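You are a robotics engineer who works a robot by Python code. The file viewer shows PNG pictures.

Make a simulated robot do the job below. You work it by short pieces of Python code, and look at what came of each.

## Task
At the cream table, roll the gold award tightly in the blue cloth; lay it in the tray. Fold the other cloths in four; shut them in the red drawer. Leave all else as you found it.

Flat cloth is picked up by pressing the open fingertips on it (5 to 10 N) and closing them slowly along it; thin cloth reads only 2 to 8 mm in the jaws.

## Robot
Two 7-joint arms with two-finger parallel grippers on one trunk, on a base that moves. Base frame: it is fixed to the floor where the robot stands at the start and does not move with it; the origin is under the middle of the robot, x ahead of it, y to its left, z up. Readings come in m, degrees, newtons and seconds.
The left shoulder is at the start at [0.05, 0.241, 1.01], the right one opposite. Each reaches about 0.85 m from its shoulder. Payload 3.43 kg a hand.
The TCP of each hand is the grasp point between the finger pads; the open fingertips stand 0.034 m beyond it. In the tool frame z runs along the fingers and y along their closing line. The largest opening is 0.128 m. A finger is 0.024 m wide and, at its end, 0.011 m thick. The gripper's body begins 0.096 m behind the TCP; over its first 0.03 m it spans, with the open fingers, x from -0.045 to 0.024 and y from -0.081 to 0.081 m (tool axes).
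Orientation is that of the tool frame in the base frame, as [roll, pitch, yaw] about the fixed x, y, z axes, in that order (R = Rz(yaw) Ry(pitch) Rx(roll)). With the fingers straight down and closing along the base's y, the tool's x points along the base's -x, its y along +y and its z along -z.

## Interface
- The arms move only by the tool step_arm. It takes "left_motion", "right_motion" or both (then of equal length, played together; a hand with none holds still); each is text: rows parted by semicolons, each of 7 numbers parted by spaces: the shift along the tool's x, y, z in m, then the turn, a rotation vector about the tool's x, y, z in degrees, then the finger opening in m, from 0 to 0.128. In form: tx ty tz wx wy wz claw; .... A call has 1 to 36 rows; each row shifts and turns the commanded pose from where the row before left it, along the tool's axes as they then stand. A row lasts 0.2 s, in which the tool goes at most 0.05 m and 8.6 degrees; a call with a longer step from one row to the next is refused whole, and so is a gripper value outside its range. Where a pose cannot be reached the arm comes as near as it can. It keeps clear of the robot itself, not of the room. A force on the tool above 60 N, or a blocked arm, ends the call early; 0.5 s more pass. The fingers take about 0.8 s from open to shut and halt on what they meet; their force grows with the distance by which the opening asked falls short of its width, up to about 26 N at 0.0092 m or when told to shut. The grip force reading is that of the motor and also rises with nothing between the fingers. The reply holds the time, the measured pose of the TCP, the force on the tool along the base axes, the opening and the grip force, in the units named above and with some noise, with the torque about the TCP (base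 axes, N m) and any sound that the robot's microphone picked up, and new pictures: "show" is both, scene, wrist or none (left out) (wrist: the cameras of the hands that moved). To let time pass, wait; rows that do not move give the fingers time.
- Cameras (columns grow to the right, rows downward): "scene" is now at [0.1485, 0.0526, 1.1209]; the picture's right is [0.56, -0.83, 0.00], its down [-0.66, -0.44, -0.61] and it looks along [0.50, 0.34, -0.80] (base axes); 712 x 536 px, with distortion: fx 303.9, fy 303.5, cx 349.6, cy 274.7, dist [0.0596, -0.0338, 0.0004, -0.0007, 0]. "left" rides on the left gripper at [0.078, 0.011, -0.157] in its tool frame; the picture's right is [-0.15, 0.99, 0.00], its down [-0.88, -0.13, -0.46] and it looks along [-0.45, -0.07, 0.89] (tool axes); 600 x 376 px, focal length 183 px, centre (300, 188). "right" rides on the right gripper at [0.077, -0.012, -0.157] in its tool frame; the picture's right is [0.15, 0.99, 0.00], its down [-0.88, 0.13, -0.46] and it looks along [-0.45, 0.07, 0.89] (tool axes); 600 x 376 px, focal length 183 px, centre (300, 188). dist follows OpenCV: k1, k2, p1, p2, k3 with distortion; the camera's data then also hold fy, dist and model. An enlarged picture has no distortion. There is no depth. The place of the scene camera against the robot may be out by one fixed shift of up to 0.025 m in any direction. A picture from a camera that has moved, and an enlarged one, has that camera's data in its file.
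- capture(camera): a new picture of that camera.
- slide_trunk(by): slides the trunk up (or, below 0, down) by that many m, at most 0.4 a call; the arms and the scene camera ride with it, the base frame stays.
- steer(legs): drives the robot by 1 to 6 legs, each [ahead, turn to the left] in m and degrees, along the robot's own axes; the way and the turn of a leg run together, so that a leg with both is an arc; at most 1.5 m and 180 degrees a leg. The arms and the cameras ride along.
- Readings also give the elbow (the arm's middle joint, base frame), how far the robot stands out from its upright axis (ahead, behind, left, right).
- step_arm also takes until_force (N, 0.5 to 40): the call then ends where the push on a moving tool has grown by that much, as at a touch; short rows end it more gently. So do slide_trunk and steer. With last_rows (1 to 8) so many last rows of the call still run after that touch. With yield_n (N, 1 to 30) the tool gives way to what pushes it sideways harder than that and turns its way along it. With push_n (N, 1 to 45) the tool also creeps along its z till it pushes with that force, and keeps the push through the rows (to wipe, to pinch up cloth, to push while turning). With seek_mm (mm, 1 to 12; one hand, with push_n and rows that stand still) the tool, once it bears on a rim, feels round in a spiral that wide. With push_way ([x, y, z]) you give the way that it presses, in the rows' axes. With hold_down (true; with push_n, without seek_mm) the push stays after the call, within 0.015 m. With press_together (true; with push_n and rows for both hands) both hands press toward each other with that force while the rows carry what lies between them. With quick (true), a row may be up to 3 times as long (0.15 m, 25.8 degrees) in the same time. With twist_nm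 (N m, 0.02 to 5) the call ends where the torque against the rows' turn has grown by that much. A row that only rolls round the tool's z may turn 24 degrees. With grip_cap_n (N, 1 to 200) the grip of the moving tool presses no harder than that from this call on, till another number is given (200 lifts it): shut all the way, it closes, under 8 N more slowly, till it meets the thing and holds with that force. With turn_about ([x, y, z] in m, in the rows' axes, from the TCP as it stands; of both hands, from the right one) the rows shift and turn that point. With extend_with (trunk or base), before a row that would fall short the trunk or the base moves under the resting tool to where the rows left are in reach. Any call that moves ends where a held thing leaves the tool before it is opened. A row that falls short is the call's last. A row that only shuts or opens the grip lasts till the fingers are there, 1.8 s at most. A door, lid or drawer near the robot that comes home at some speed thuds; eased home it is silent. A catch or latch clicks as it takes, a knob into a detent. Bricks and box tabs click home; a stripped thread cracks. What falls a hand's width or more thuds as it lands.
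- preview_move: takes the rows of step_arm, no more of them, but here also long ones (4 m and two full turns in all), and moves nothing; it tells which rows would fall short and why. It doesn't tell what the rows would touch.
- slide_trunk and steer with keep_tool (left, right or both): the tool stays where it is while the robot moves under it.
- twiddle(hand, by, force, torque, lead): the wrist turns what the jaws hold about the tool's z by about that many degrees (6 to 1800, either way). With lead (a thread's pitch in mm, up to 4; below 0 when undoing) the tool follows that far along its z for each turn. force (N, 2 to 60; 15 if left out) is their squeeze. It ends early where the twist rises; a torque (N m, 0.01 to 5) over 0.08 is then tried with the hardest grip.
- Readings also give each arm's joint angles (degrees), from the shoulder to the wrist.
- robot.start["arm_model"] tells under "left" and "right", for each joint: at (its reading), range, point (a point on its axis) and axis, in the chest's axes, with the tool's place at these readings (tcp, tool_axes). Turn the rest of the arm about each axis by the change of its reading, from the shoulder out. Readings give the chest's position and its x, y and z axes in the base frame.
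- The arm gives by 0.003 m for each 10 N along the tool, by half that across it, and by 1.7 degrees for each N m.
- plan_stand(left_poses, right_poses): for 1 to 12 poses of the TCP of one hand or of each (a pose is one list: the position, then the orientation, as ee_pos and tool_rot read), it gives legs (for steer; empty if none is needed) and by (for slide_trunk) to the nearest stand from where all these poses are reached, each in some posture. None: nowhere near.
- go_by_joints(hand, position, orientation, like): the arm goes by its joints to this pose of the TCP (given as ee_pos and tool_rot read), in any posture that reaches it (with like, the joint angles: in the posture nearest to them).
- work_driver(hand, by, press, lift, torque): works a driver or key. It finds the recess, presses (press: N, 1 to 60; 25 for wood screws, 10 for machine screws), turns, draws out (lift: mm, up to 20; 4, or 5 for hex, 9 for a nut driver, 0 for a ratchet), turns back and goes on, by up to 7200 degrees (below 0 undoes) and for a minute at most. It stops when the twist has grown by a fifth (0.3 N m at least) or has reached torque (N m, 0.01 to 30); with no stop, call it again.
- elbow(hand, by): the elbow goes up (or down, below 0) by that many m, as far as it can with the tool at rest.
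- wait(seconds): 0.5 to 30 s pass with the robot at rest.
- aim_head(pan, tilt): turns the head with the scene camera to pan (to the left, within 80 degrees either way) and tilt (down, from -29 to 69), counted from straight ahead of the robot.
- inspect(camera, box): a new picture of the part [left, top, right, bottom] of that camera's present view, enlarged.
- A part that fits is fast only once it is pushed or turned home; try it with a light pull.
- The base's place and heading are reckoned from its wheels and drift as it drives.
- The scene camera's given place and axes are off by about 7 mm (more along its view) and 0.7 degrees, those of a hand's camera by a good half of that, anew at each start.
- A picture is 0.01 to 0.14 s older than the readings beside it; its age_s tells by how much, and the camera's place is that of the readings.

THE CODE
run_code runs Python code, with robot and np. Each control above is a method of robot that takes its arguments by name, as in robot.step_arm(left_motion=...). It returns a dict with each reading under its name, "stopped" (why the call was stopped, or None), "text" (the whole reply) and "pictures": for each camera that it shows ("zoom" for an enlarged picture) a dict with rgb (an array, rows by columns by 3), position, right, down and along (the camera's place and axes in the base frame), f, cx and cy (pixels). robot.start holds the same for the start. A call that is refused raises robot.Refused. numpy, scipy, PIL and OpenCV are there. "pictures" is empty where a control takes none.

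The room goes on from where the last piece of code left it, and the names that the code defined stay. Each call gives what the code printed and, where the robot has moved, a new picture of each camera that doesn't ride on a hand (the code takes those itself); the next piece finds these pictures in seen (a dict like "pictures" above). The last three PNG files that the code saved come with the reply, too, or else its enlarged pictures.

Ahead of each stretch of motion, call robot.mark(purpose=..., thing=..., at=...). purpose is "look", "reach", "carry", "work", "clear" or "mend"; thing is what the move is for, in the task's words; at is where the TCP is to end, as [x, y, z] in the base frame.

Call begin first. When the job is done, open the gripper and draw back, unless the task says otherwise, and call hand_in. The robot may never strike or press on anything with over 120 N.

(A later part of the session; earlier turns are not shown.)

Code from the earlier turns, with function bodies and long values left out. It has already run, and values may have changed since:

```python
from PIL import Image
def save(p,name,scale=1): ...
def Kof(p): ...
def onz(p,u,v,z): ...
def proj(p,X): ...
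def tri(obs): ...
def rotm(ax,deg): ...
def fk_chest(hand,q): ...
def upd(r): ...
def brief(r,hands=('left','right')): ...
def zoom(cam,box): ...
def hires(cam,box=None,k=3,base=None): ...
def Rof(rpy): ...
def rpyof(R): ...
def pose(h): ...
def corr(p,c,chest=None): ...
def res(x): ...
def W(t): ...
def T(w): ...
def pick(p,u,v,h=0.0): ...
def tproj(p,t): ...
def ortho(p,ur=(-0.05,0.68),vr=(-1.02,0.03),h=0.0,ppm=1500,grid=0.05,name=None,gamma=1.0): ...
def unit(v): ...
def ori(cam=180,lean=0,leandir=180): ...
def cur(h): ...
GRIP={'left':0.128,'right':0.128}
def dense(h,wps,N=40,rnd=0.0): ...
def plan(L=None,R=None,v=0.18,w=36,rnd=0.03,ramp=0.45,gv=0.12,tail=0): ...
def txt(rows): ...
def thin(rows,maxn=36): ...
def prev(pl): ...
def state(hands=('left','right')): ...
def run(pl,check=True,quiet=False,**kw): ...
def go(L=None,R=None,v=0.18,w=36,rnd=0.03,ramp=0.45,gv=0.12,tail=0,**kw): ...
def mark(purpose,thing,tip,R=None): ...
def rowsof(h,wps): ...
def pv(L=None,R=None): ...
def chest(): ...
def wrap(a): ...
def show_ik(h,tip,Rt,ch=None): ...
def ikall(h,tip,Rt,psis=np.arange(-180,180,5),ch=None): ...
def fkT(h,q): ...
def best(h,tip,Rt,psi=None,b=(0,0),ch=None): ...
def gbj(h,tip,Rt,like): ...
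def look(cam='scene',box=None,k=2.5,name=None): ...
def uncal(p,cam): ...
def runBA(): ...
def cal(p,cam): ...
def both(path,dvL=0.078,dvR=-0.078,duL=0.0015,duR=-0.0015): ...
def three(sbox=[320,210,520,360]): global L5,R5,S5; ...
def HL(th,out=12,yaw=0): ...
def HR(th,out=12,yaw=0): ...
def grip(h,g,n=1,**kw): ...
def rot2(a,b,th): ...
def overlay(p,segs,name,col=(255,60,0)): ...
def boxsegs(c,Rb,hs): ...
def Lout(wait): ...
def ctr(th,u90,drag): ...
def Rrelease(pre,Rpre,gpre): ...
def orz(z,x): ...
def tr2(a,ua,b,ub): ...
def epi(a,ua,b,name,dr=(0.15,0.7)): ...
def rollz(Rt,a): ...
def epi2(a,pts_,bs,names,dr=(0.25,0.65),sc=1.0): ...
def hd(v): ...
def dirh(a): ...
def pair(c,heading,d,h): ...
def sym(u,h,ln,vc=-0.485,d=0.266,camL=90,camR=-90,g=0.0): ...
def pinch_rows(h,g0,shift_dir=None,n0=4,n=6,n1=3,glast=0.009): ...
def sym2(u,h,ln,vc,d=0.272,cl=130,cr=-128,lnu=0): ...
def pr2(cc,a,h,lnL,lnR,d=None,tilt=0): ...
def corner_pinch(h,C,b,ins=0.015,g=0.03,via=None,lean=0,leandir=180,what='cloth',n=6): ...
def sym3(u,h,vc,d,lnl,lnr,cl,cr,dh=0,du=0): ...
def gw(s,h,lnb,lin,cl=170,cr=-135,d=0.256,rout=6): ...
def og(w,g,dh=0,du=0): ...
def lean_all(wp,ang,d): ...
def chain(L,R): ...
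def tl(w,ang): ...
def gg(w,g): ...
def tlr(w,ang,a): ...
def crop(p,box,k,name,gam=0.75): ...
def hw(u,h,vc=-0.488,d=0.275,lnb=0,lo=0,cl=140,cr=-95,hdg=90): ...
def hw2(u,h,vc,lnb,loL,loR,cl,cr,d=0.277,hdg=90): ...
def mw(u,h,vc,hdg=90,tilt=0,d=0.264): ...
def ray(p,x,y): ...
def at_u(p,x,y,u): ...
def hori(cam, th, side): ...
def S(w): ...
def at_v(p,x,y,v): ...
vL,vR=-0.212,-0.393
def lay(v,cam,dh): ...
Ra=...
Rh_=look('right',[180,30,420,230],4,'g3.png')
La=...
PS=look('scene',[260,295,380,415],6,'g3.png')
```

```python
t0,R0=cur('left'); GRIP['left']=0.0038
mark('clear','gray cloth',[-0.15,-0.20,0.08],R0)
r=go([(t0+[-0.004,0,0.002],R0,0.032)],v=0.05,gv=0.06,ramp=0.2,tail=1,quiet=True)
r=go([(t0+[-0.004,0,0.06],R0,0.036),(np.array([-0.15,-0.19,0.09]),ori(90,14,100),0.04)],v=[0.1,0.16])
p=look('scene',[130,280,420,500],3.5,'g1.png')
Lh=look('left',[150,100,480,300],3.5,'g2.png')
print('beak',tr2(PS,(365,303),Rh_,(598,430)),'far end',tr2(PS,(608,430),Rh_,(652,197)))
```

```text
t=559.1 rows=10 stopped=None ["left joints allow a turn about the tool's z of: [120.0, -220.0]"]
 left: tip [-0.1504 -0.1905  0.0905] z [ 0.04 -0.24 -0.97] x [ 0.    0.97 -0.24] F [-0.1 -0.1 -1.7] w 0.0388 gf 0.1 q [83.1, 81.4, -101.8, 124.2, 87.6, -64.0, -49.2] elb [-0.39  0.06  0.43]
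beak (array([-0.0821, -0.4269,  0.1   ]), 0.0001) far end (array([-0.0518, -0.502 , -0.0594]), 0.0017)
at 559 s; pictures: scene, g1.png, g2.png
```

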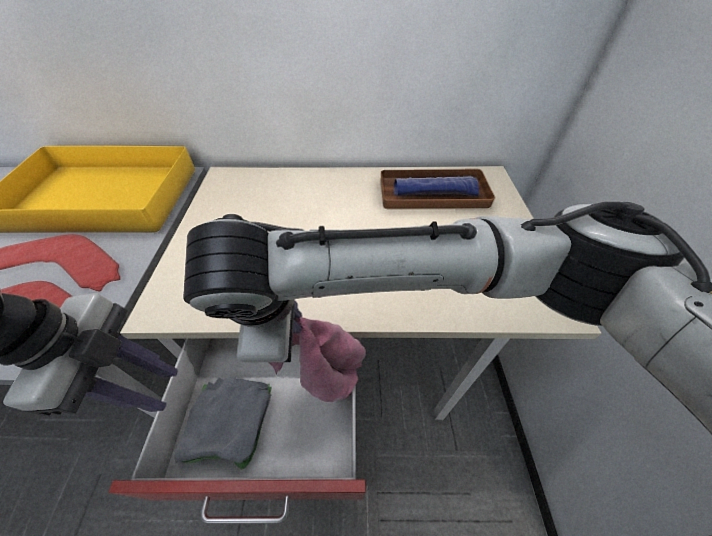

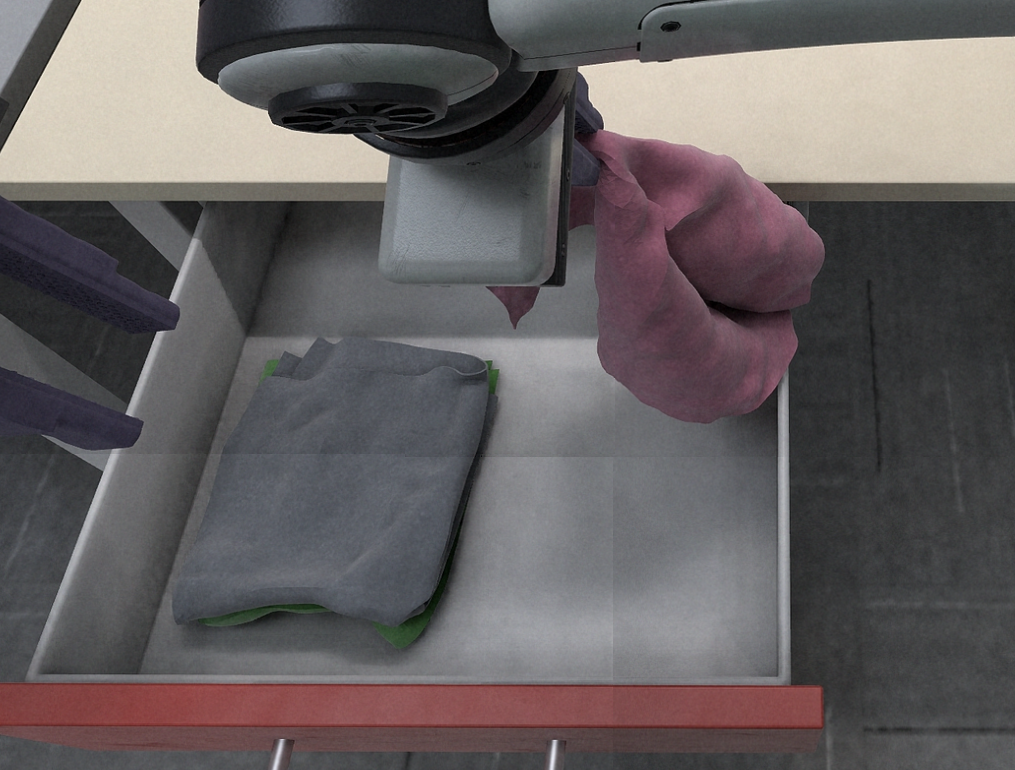

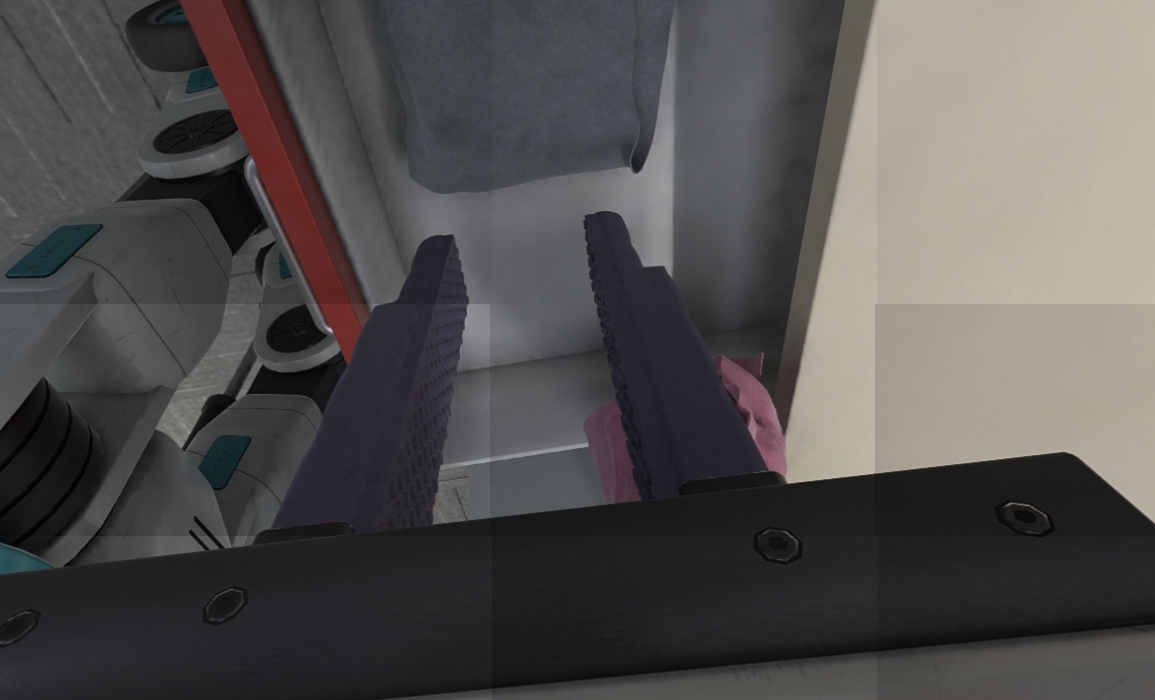

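```python
Ra=[(np.array([-0.075,-0.40,0.225]),ori(-90,20,200),0.0),(np.array([0.03,-0.46,0.235]),ori(-90,22,215),0.0),(np.array([0.15,-0.50,0.225]),ori(-90,24,205),0.0)]
mark('mend','pink cloth',Ra[-1][0],Ra[-1][1])
r=go(None,Ra,v=0.11,w=30,rnd=0.03,tail=1)
PS=look('scene',[280,130,460,310],6,'g1.png')
Rh_=look('right',[180,30,420,230],4,'g3.png')
Lh=look('left',[330,130,560,260],5,'g2.png')
```

```text
t=562.9 rows=18 stopped=None ["right joints allow a turn about the tool's z of: [240.0, -140.0]"]
 right: tip [ 0.1505 -0.501   0.2242] z [ 0.37  0.17 -0.91] x [ 0.03 -0.98 -0.18] F [-0.3  1.9 -1. ] w 0.0098 gf 20.0 q [81.8, 13.1, -71.1, 69.6, 64.7, -81.5, -35.9] elb [-0.14 -0.77  0.41]
at 565 s; pictures: scene, g1.png, g3.png, g2.png
```

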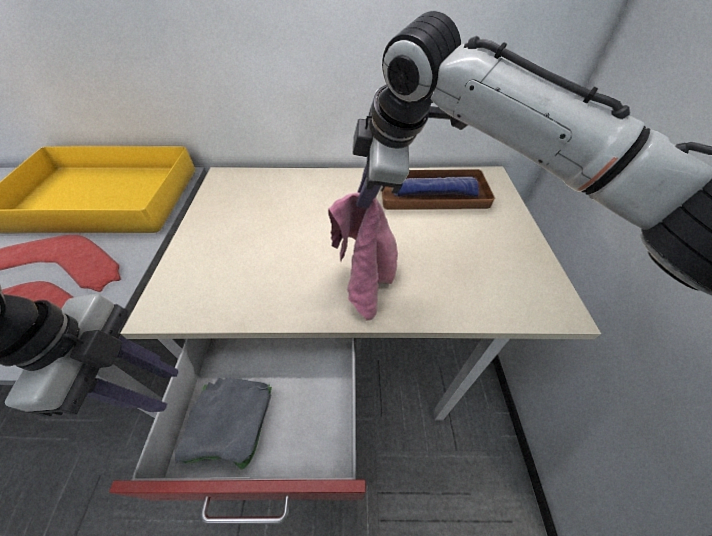

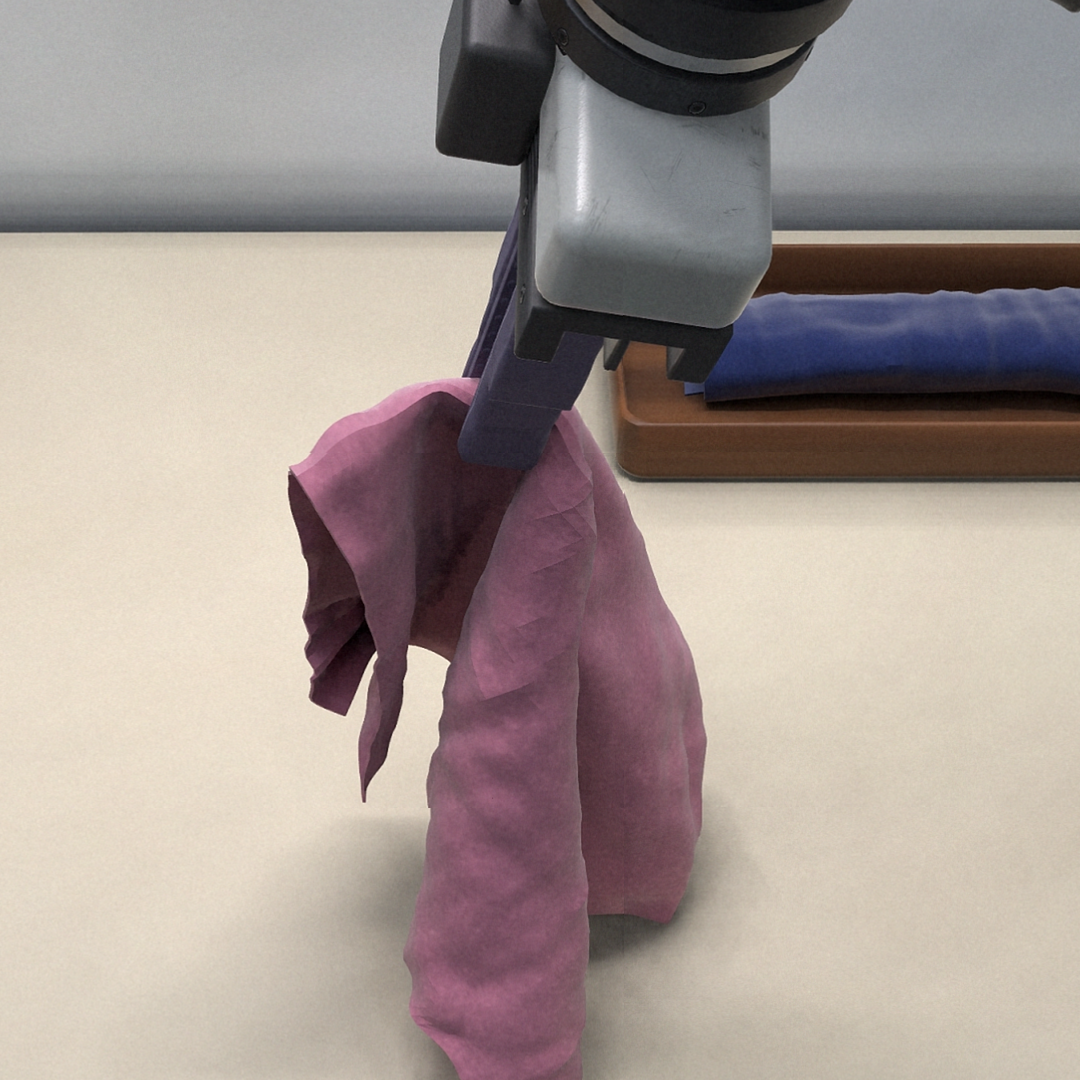

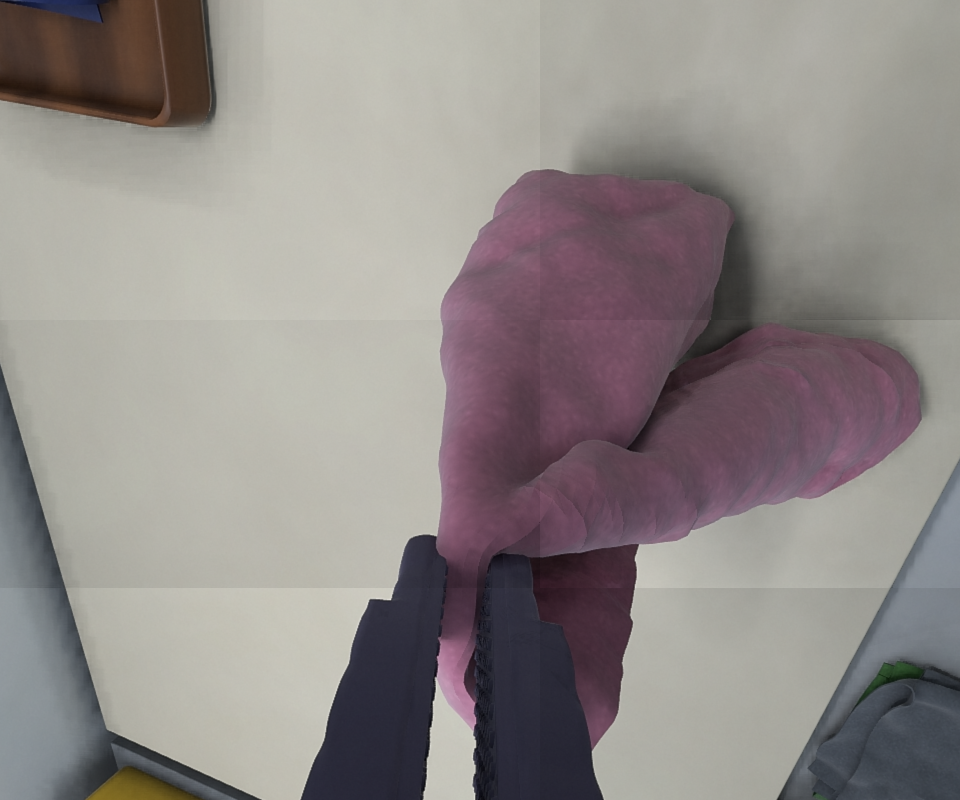

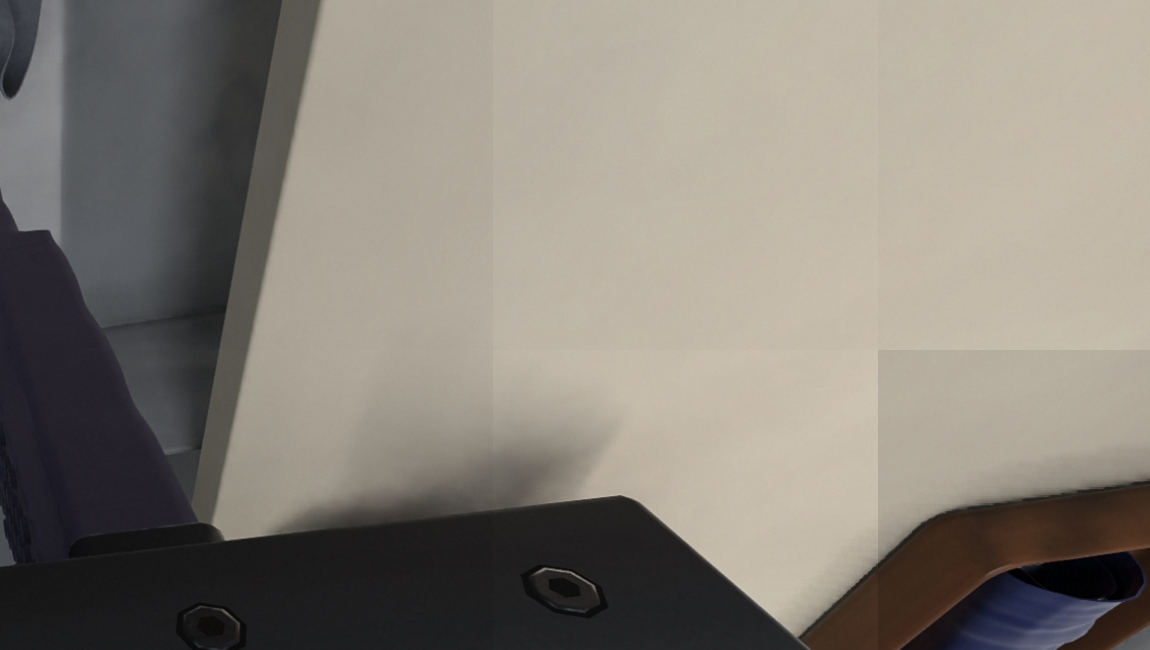

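```python
Ra=[(np.array([0.16,-0.60,0.30]),ori(-90,24,195),0.0),(np.array([0.15,-0.79,0.30]),ori(-90,18,180),0.0)]
mark('mend','pink cloth',Ra[-1][0],Ra[-1][1])
r=go(None,Ra,v=0.13,w=30,rnd=0.05,tail=1)
PS=look('scene',[420,110,600,310],5,'g1.png')
Rh_=look('right',[180,30,420,230],4,'g3.png')
```

```text
t=568.4 rows=16 stopped=None ["right joints allow a turn about the tool's z of: [240.0, -110.0]"]
 right: tip [ 0.1506 -0.7897  0.3002] z [ 0.31  0.   -0.95] x [ 0.01 -1.   -0.  ] F [-0.3  1.3 -0.5] w 0.0098 gf 20.5 q [89.1, 39.5, -66.0, 69.3, 72.2, -95.3, -63.9] elb [-0.19 -0.91  0.45]
at 570 s; pictures: scene, g1.png, g3.png
```

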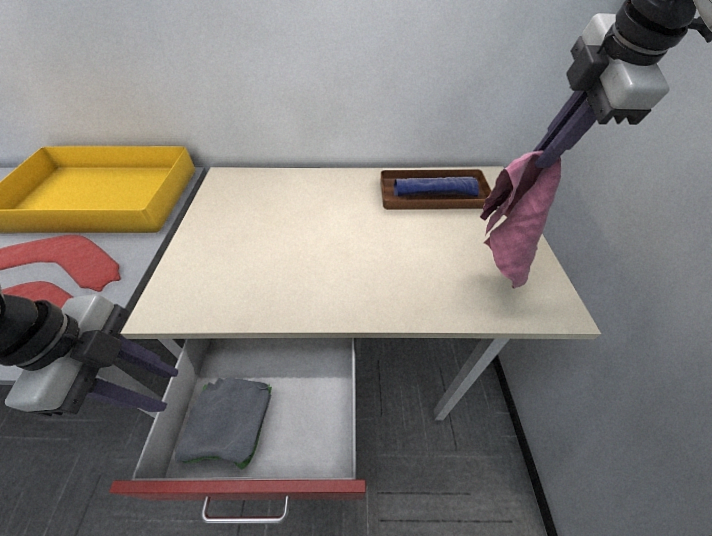

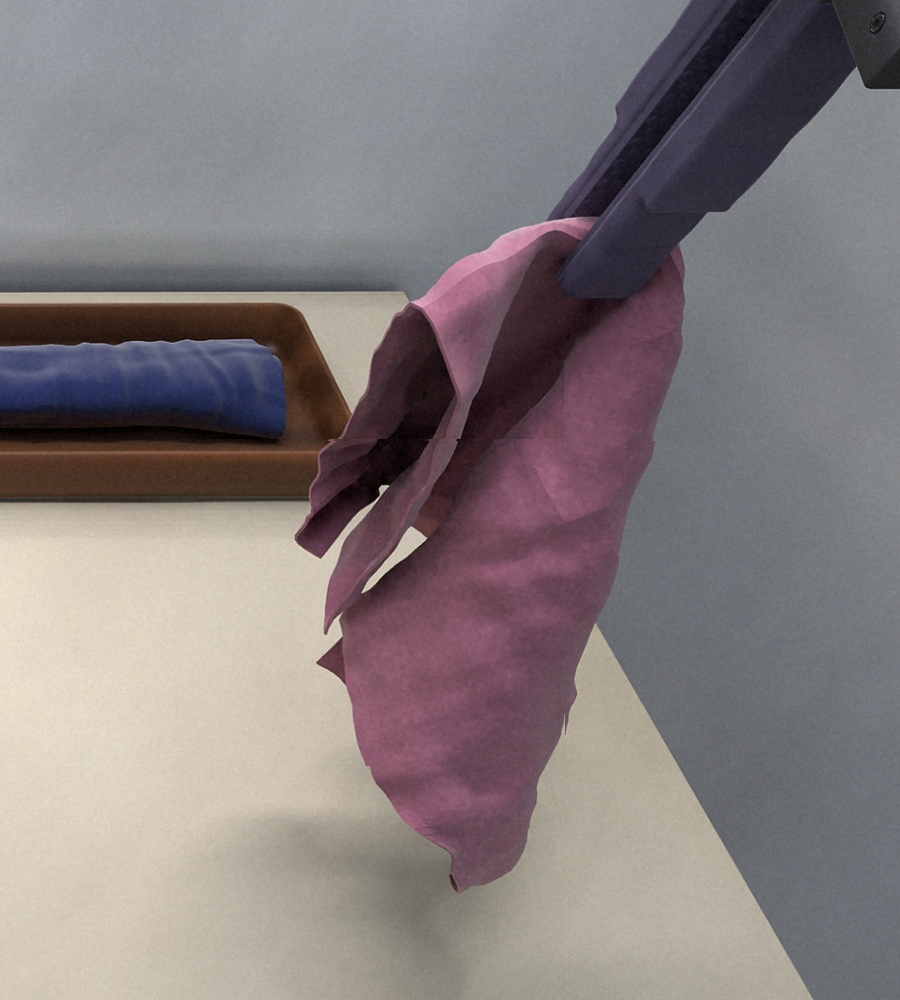

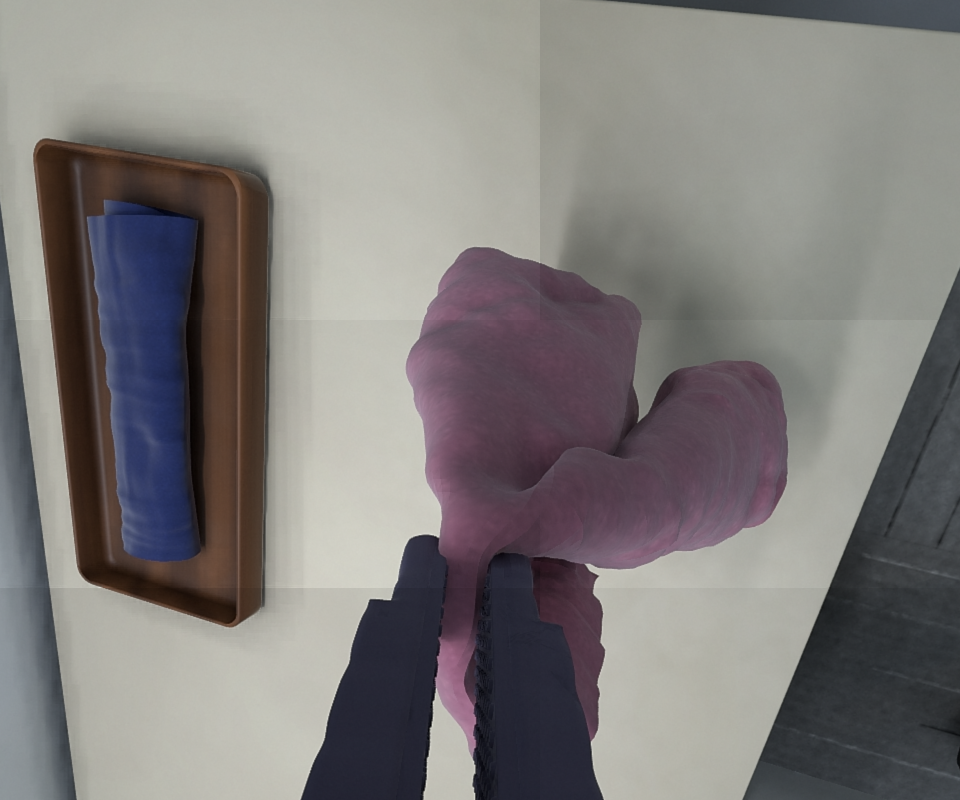

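```python
def rori(th,side,cam=-90): return rotm(dirh(90),-th)@ori(cam,side,-90)
Ra=[(np.array([0.148,-0.765,0.255]),rori(16,0),0.0),(np.array([0.145,-0.66,0.17]),rori(12,2),0.0),(np.array([0.14,-0.55,0.08]),rori(10,8),0.0),(np.array([0.135,-0.44,0.04]),rori(10,16),0.0)]
mark('mend','pink cloth',Ra[-1][0],Ra[-1][1])
r=go(None,Ra,v=0.12,w=30,rnd=0.04)
PS=look('scene',[270,210,500,345],5,'g1.png')
Rh_=look('right',[150,0,450,230],3.5,'g3.png')
```

```text
t=575.0 rows=21 stopped=None ["right joints allow a turn about the tool's z of: [230.0, -120.0]"]
 right: tip [ 0.1339 -0.4402  0.0392] z [ 0.16  0.27 -0.95] x [ 0.04 -0.96 -0.27] F [ 0.9 -0.   0.1] w 0.0095 gf 20.2 q [68.2, -3.8, -70.9, 36.2, 67.8, -66.9, -54.5] elb [-0.15 -0.68  0.34]
at 575 s; pictures: scene, g1.png, g3.png
```

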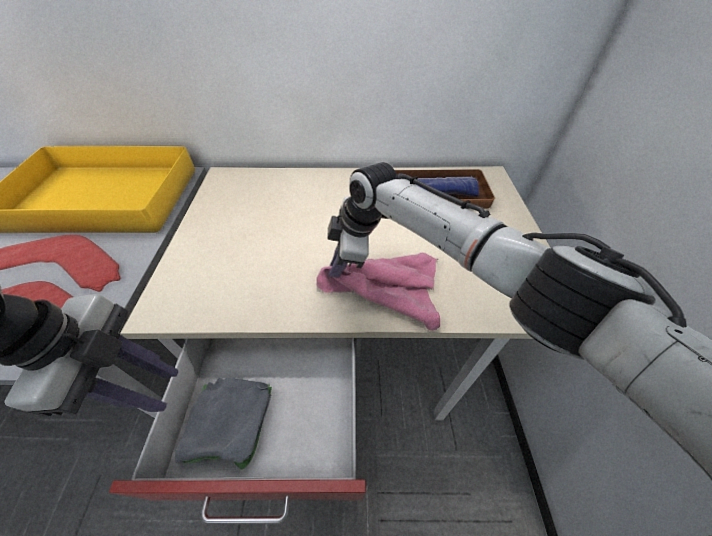

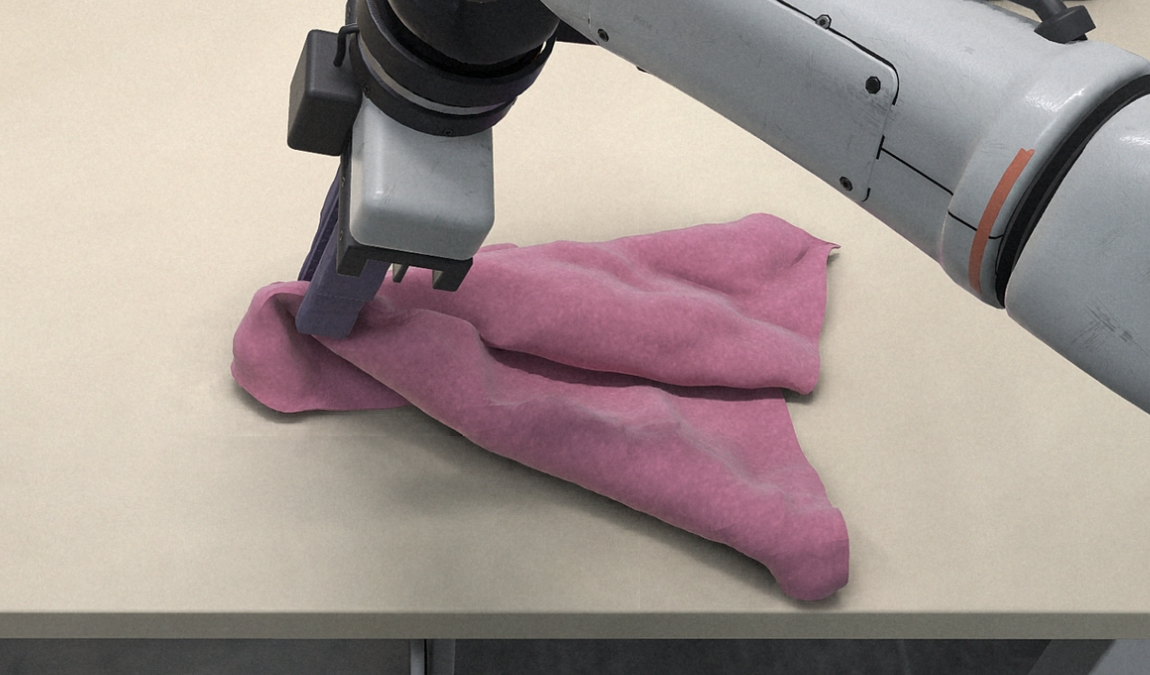

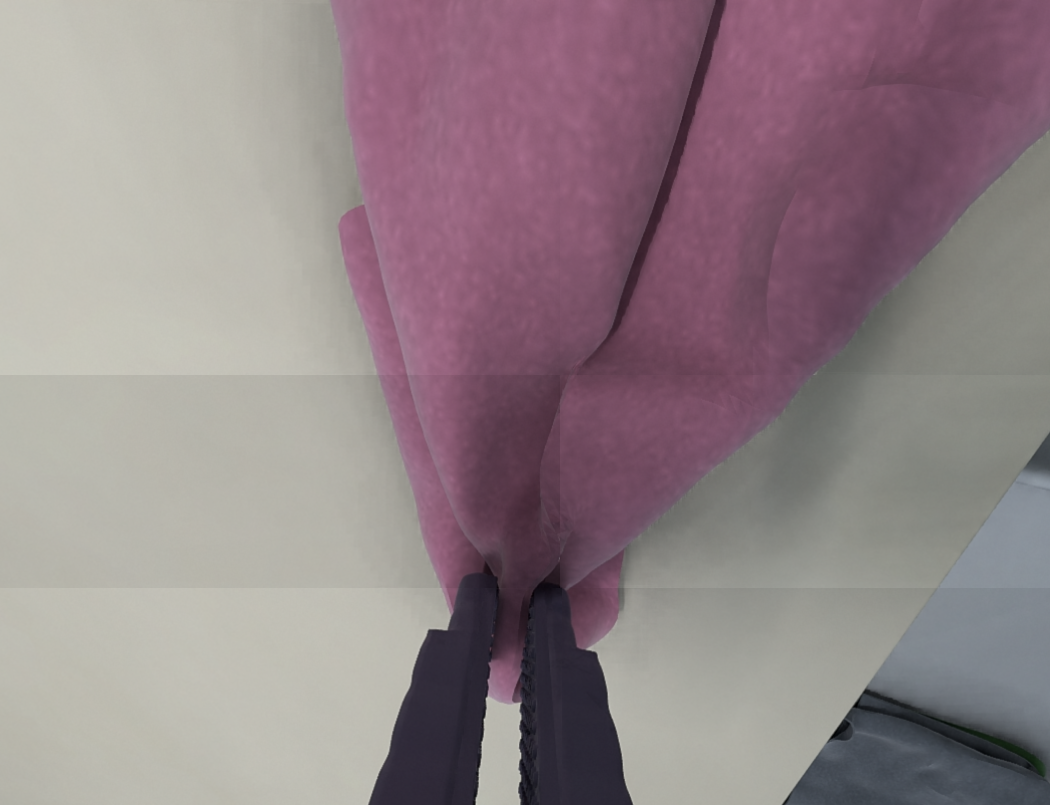

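```python
a=look('scene',[400,290,460,340],6,None); b=look('scene',[400,240,460,290],6,None)
Image.fromarray(np.vstack([crop(b,(0,0,360,300),2.2,None),crop(a,(0,0,360,300),2.2,None)])).save('g1.png')
ortho(PS,(-0.02,0.30),(-0.75,-0.33),0.008,2500,0.05,'g2.png')
print(pick(PS,838,245,0.01),pick(PS,812,393,0.015),pick(PS,810,600,0.003),pick(PS,845,520,0.025))
```

```text
[ 0.1993 -0.6957  0.01  ] [ 0.1025 -0.6651  0.015 ] [ 0.002  -0.6495  0.003 ] [ 0.0277 -0.6642  0.025 ]
at 575 s; pictures: g1.png, g2.png
```

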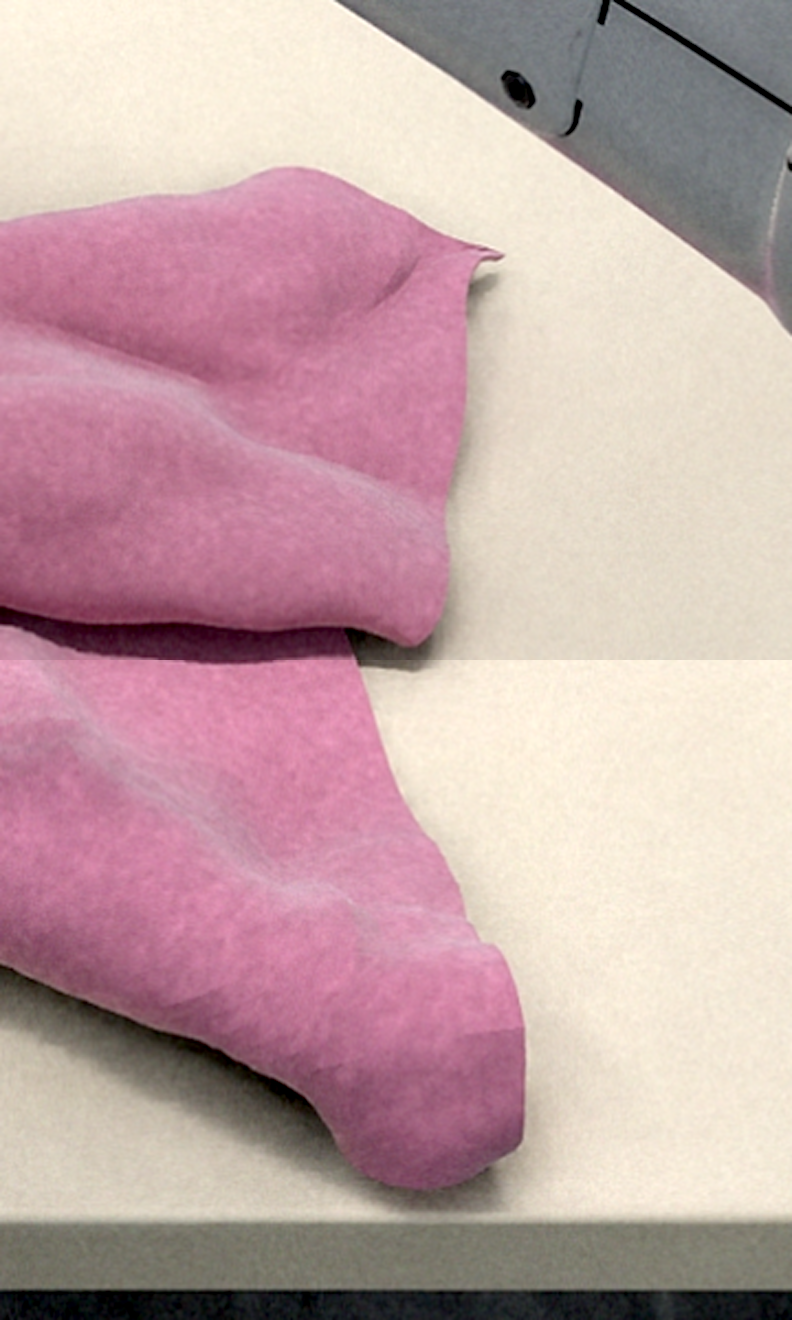

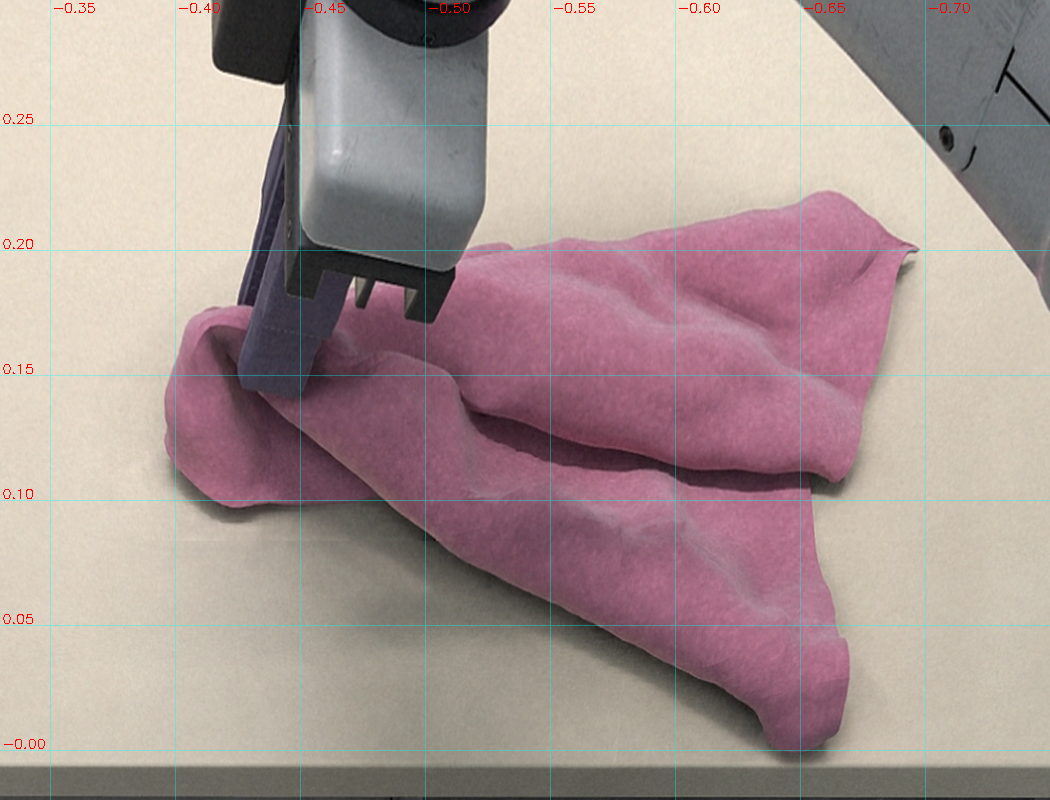

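```python
t0,R0=cur('right'); GRIP['right']=0.0095
mark('mend','pink cloth',[0.18,-0.68,0.08],ori(-65,12,180))
r=go(None,[(t0+[0,0,-0.012],R0,0.036)],v=0.05,gv=0.06,ramp=0.2,tail=1,quiet=True)
dz=np.array([0,0,0.075])
RF=ori(-66,12,180); RN=ori(-128,18,138)
Ra=[(t0+[-0.005,-0.012,0.05],R0,0.04),(np.array([0.165,-0.60,0.15]),ori(-75,14,190),0.04),(np.array([0.165,-0.70,0.075])+dz,RF,0.04)]
La=[(np.array([-0.13,-0.22,0.14]),ori(110,12,100),0.045),(np.array([-0.05,-0.38,0.17]),ori(170,12,120),0.05),(np.array([0.0,-0.60,0.08])+dz,RN,0.055)]
pl=plan(La,Ra,[0.1,0.18,0.18],42,0.03); print(len(pl['left']),prev(pl)[:500])
c,C=chest(); ch2=(c-dz,C)
for h,t,R_ in(('right',[0.19,-0.68,0.002],RF),('left',[0.022,-0.652,0.004],RN)):
    o=best(h,t,R_,ch=ch2); print(h,None if o is None else (o['q'].round(),o['psi'],o['elbow'].round(2)))
```

```text
20 every row is in reach
right (array([ 70.,  13., -60.,  40.,  54., -79., -92.]), 60, array([-0.15, -0.78,  0.28]))
left (array([ 70., -12., -82.,  60.,  59., -74., 123.]), 70, array([-0.16, -0.32,  0.27]))
at 576 s; pictures: scene
```

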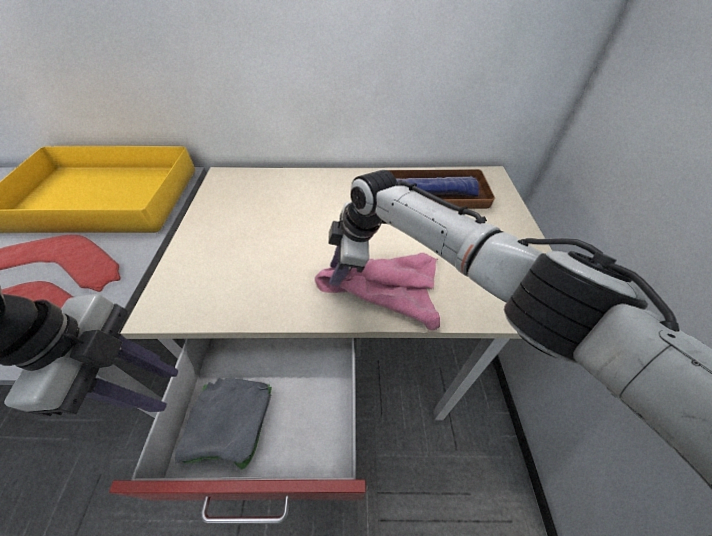

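```python
r=run(pl,quiet=True)
r=upd(robot.slide_trunk(by=-0.075)); print(r['stopped']); state()
PS=look('scene',[270,190,500,345],4.5,'g1.png')
Lh=look('left',[200,60,420,230],5,'g2.png')
Rh_=look('right',[180,60,400,230],5,'g3.png')
```

```text
None
 left: tip [-0.0005 -0.6008  0.0793] z [ 0.23 -0.2  -0.95] x [-0.62 -0.78  0.02] F [ 1.6 -1.  -0.8] w 0.0539 gf 0.1 q [89.4, 0.9, -95.4, 80.7, 79.1, -70.6, 133.5] elb [-0.14 -0.26  0.36]
 right: tip [ 0.1654 -0.7     0.0773] z [ 0.21 -0.01 -0.98] x [ 0.4  -0.91  0.09] F [-0.2  0.8  0.2] w 0.0395 gf 0.0 q [80.1, 25.6, -75.5, 58.4, 70.3, -83.7, -82.0] elb [-0.16 -0.84  0.33]
at 582 s; pictures: scene, g1.png, g2.png, g3.png
```

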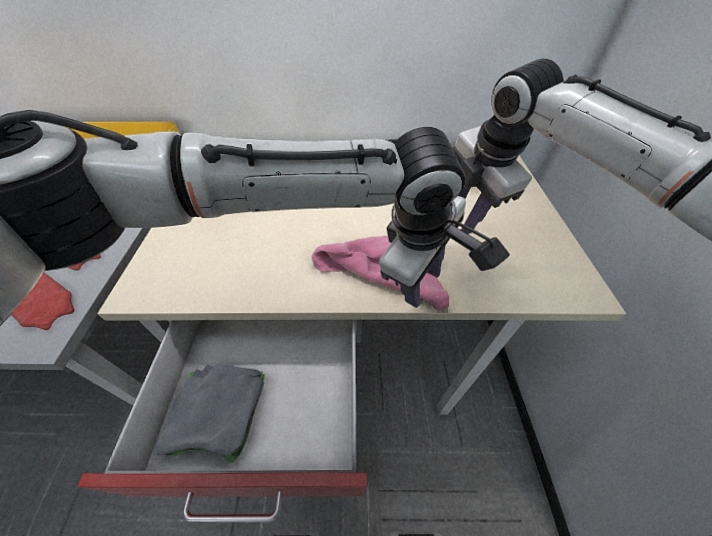

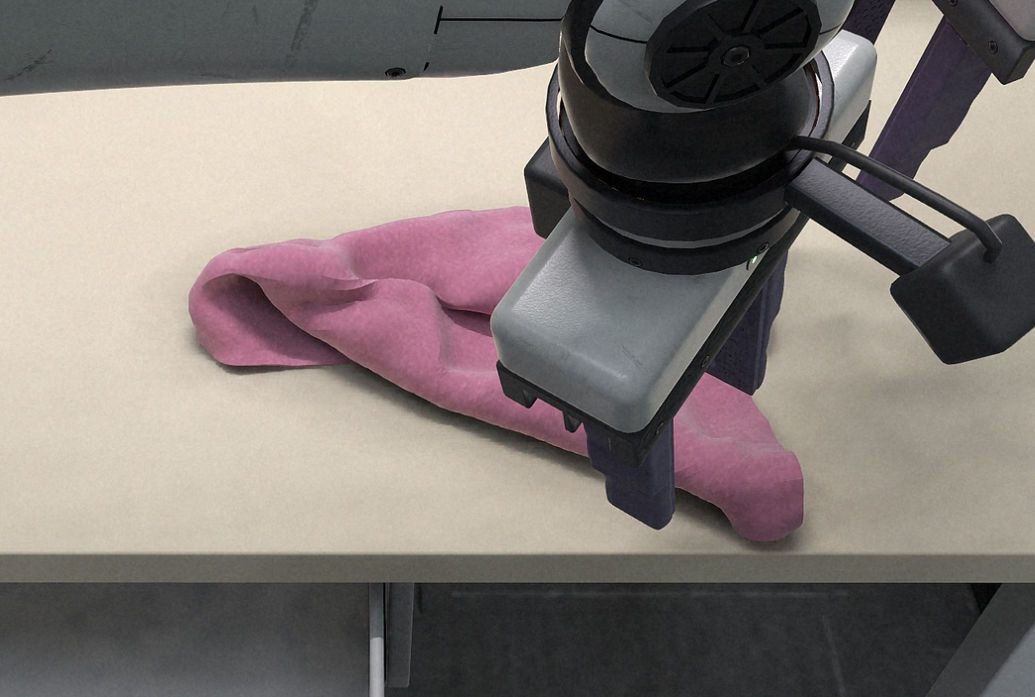

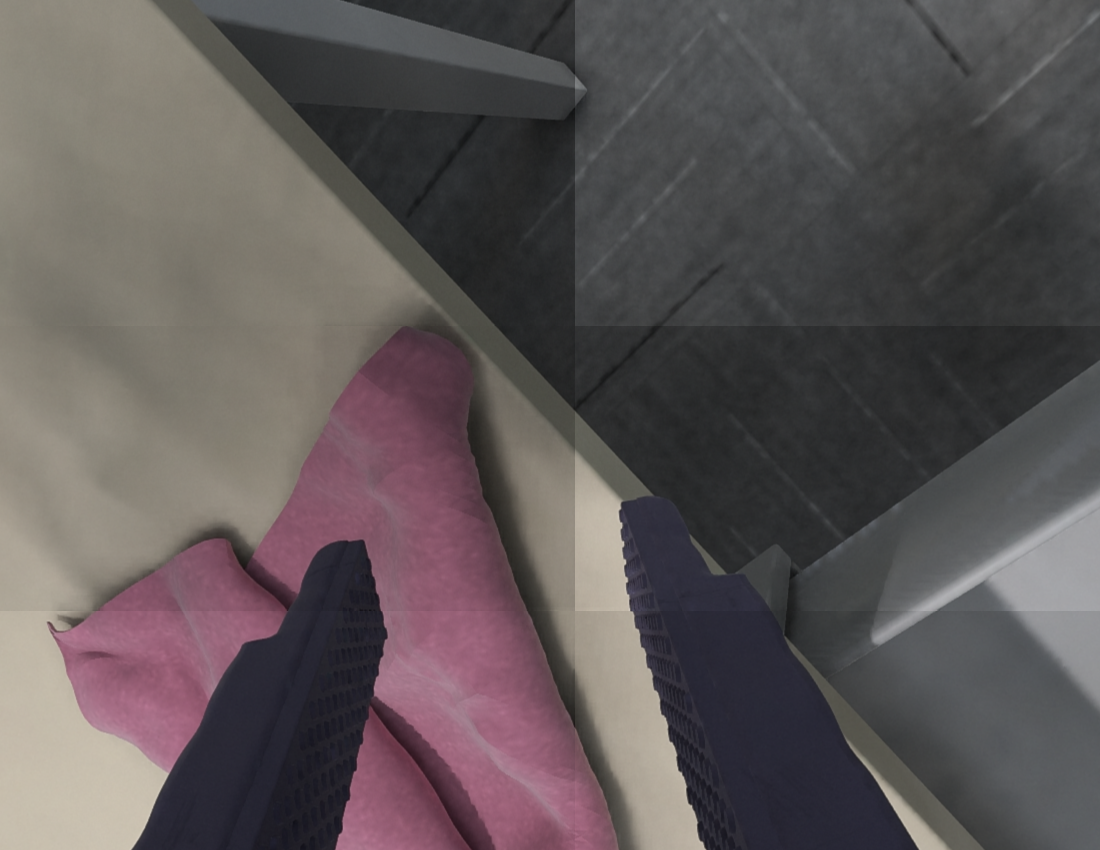

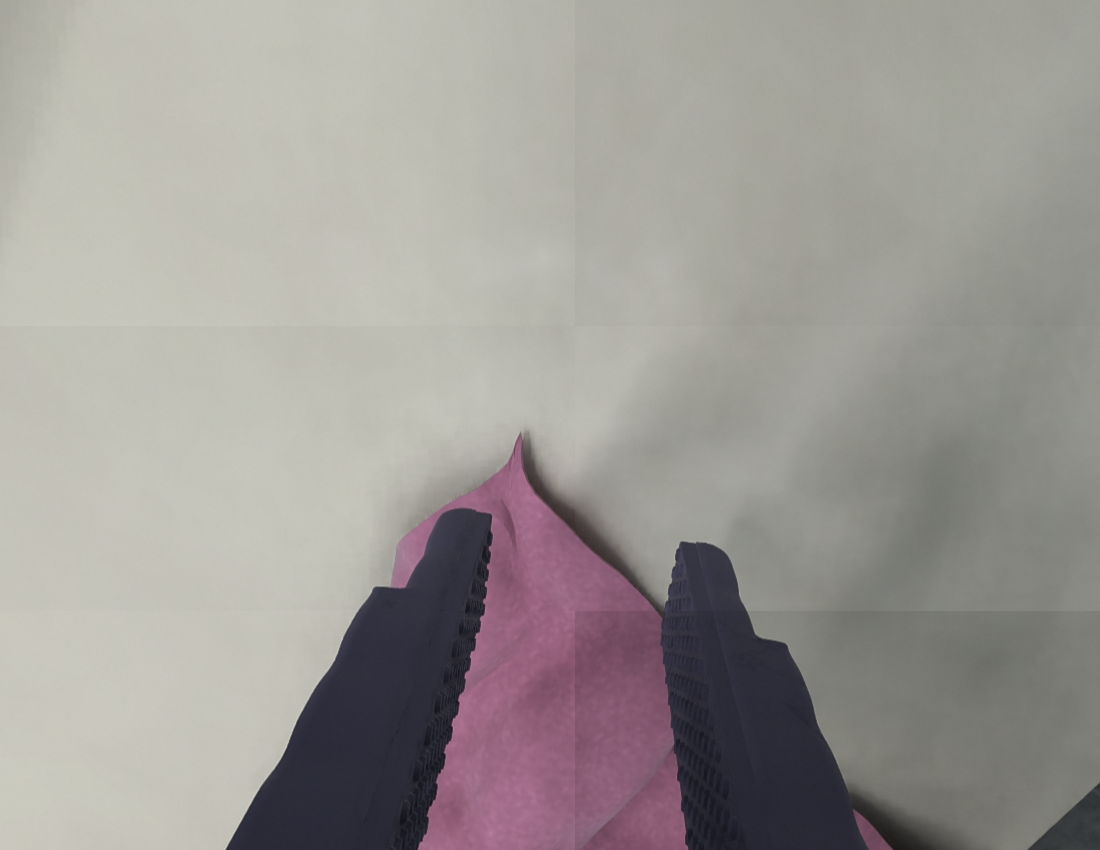

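```python
print('FR',tr2(Lh,(48,623),Rh_,(521,431)))
print('hem at FR',[pick(Rh_,x,y,0.006).round(3) for x,y in((532,490),(590,545),(660,612))],[pick(Rh_,x,y,0.012).round(3) for x,y in((495,478),(440,510),(398,543))])
print('N tip',tr2(Lh,(402,327),PS,(801,523)),'hem kink',tr2(Lh,(332,408),PS,(797,452)),'crease',tr2(Lh,(358,372),PS,(803,483)))
print('side',tr2(Lh,(470,362),PS,(752,539)))
ortho(Lh,(-0.02,0.12),(-0.72,-0.56),0.012,6000,0.02,'g1.png',0.8)
ortho(Rh_,(0.13,0.27),(-0.76,-0.60),0.008,6000,0.02,'g2.png',0.8)
```

```text
FR (array([ 0.2066, -0.6992,  0.0015]), 0.0)
hem at FR [array([ 0.194, -0.687,  0.006]), array([ 0.171, -0.683,  0.006]), array([ 0.141, -0.679,  0.006])] [array([ 0.204, -0.686,  0.012]), array([ 0.214, -0.668,  0.012]), array([ 0.22 , -0.651,  0.012])]
N tip (array([ 0.0063, -0.6637,  0.011 ]), 0.0001) hem kink (array([ 0.0262, -0.66  ,  0.0352]), 0.0003) crease (array([ 0.0184, -0.6632,  0.0242]), 0.0009)
side (array([ 0.0018, -0.6439,  0.005 ]), 0.0005)
at 582 s; pictures: g1.png, g2.png
```

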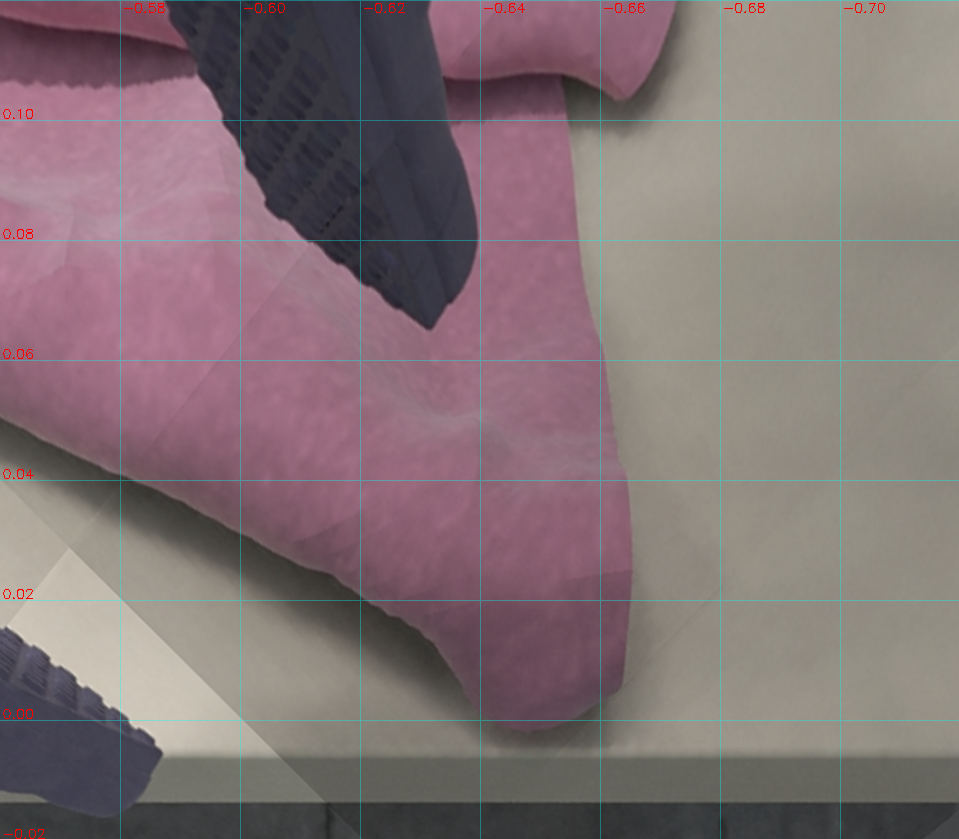

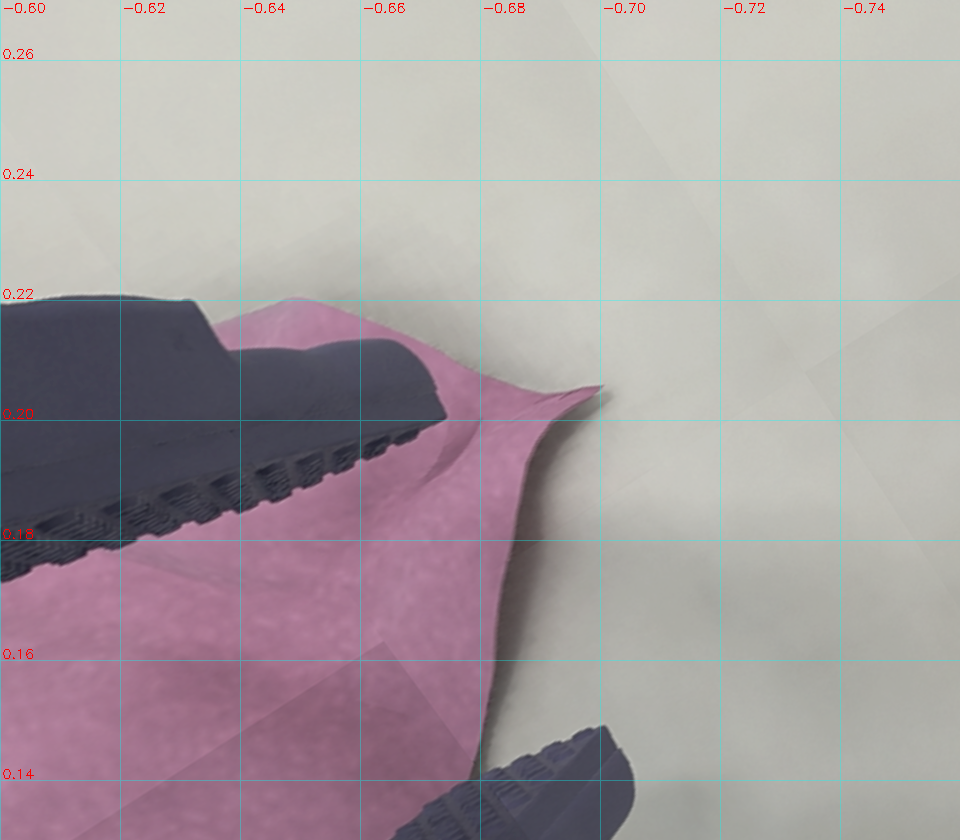

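```python
PF=np.array([0.1945,-0.672,0]); RF=ori(-52,12.5,180)
PN=np.array([0.0145,-0.654,0]); RN=ori(-105,15,78)
print((RN[:,1]).round(3))
Ra=[(PF+[-0.003,0,0.04],RF,0.04),(PF+[0,0,0.008],RF,0.04)]
La=[(PN+[0,0.003,0.055],RN,0.04),(PN+[0,0,0.0055],RN,0.04)]
mark('mend','pink cloth',PF,RF)
r=go(La,Ra,v=[0.12,0.06],w=40,rnd=0.01)
Lh=look('left',[220,90,400,220],5,'g2.png')
```

```text
[-0.966  0.257 -0.014]
PREVIEW: left hand would fall short: row 9, 10 (row 9: the arm would meet the robot's body; short by 0.011 m and 0.0 degrees; the last pose is in reach with the trunk moved by -0.05 m; with extend_with the robot looks for a place from which the rows are in reach)
Traceback (most recent call last):
  File "code172", line 8, in <module>
    r=go(La,Ra,v=[0.12,0.06],w=40,rnd=0.01)
  File "code13", line 76, in go
    def go(L=None,R=None,v=0.18,w=36,rnd=0.03,ramp=0.45,gv=0.12,tail=0,**kw): return run(plan(L,R,v,w,rnd,ramp,gv,tail),**kw)
                                                                                     ~~~^^^^^^^^^^^^^^^^^^^^^^^^^^^^^^^^^^^^^
  File "code13", line 67, in run
    if not t.startswith('every row is in reach'): print('PREVIEW:',t); raise RuntimeError('not run')
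                                                                       ^^^^^^^^^^^^^^^^^^^^^^^^^^^^^
RuntimeError: not run
at 582 s; pictures: scene
```

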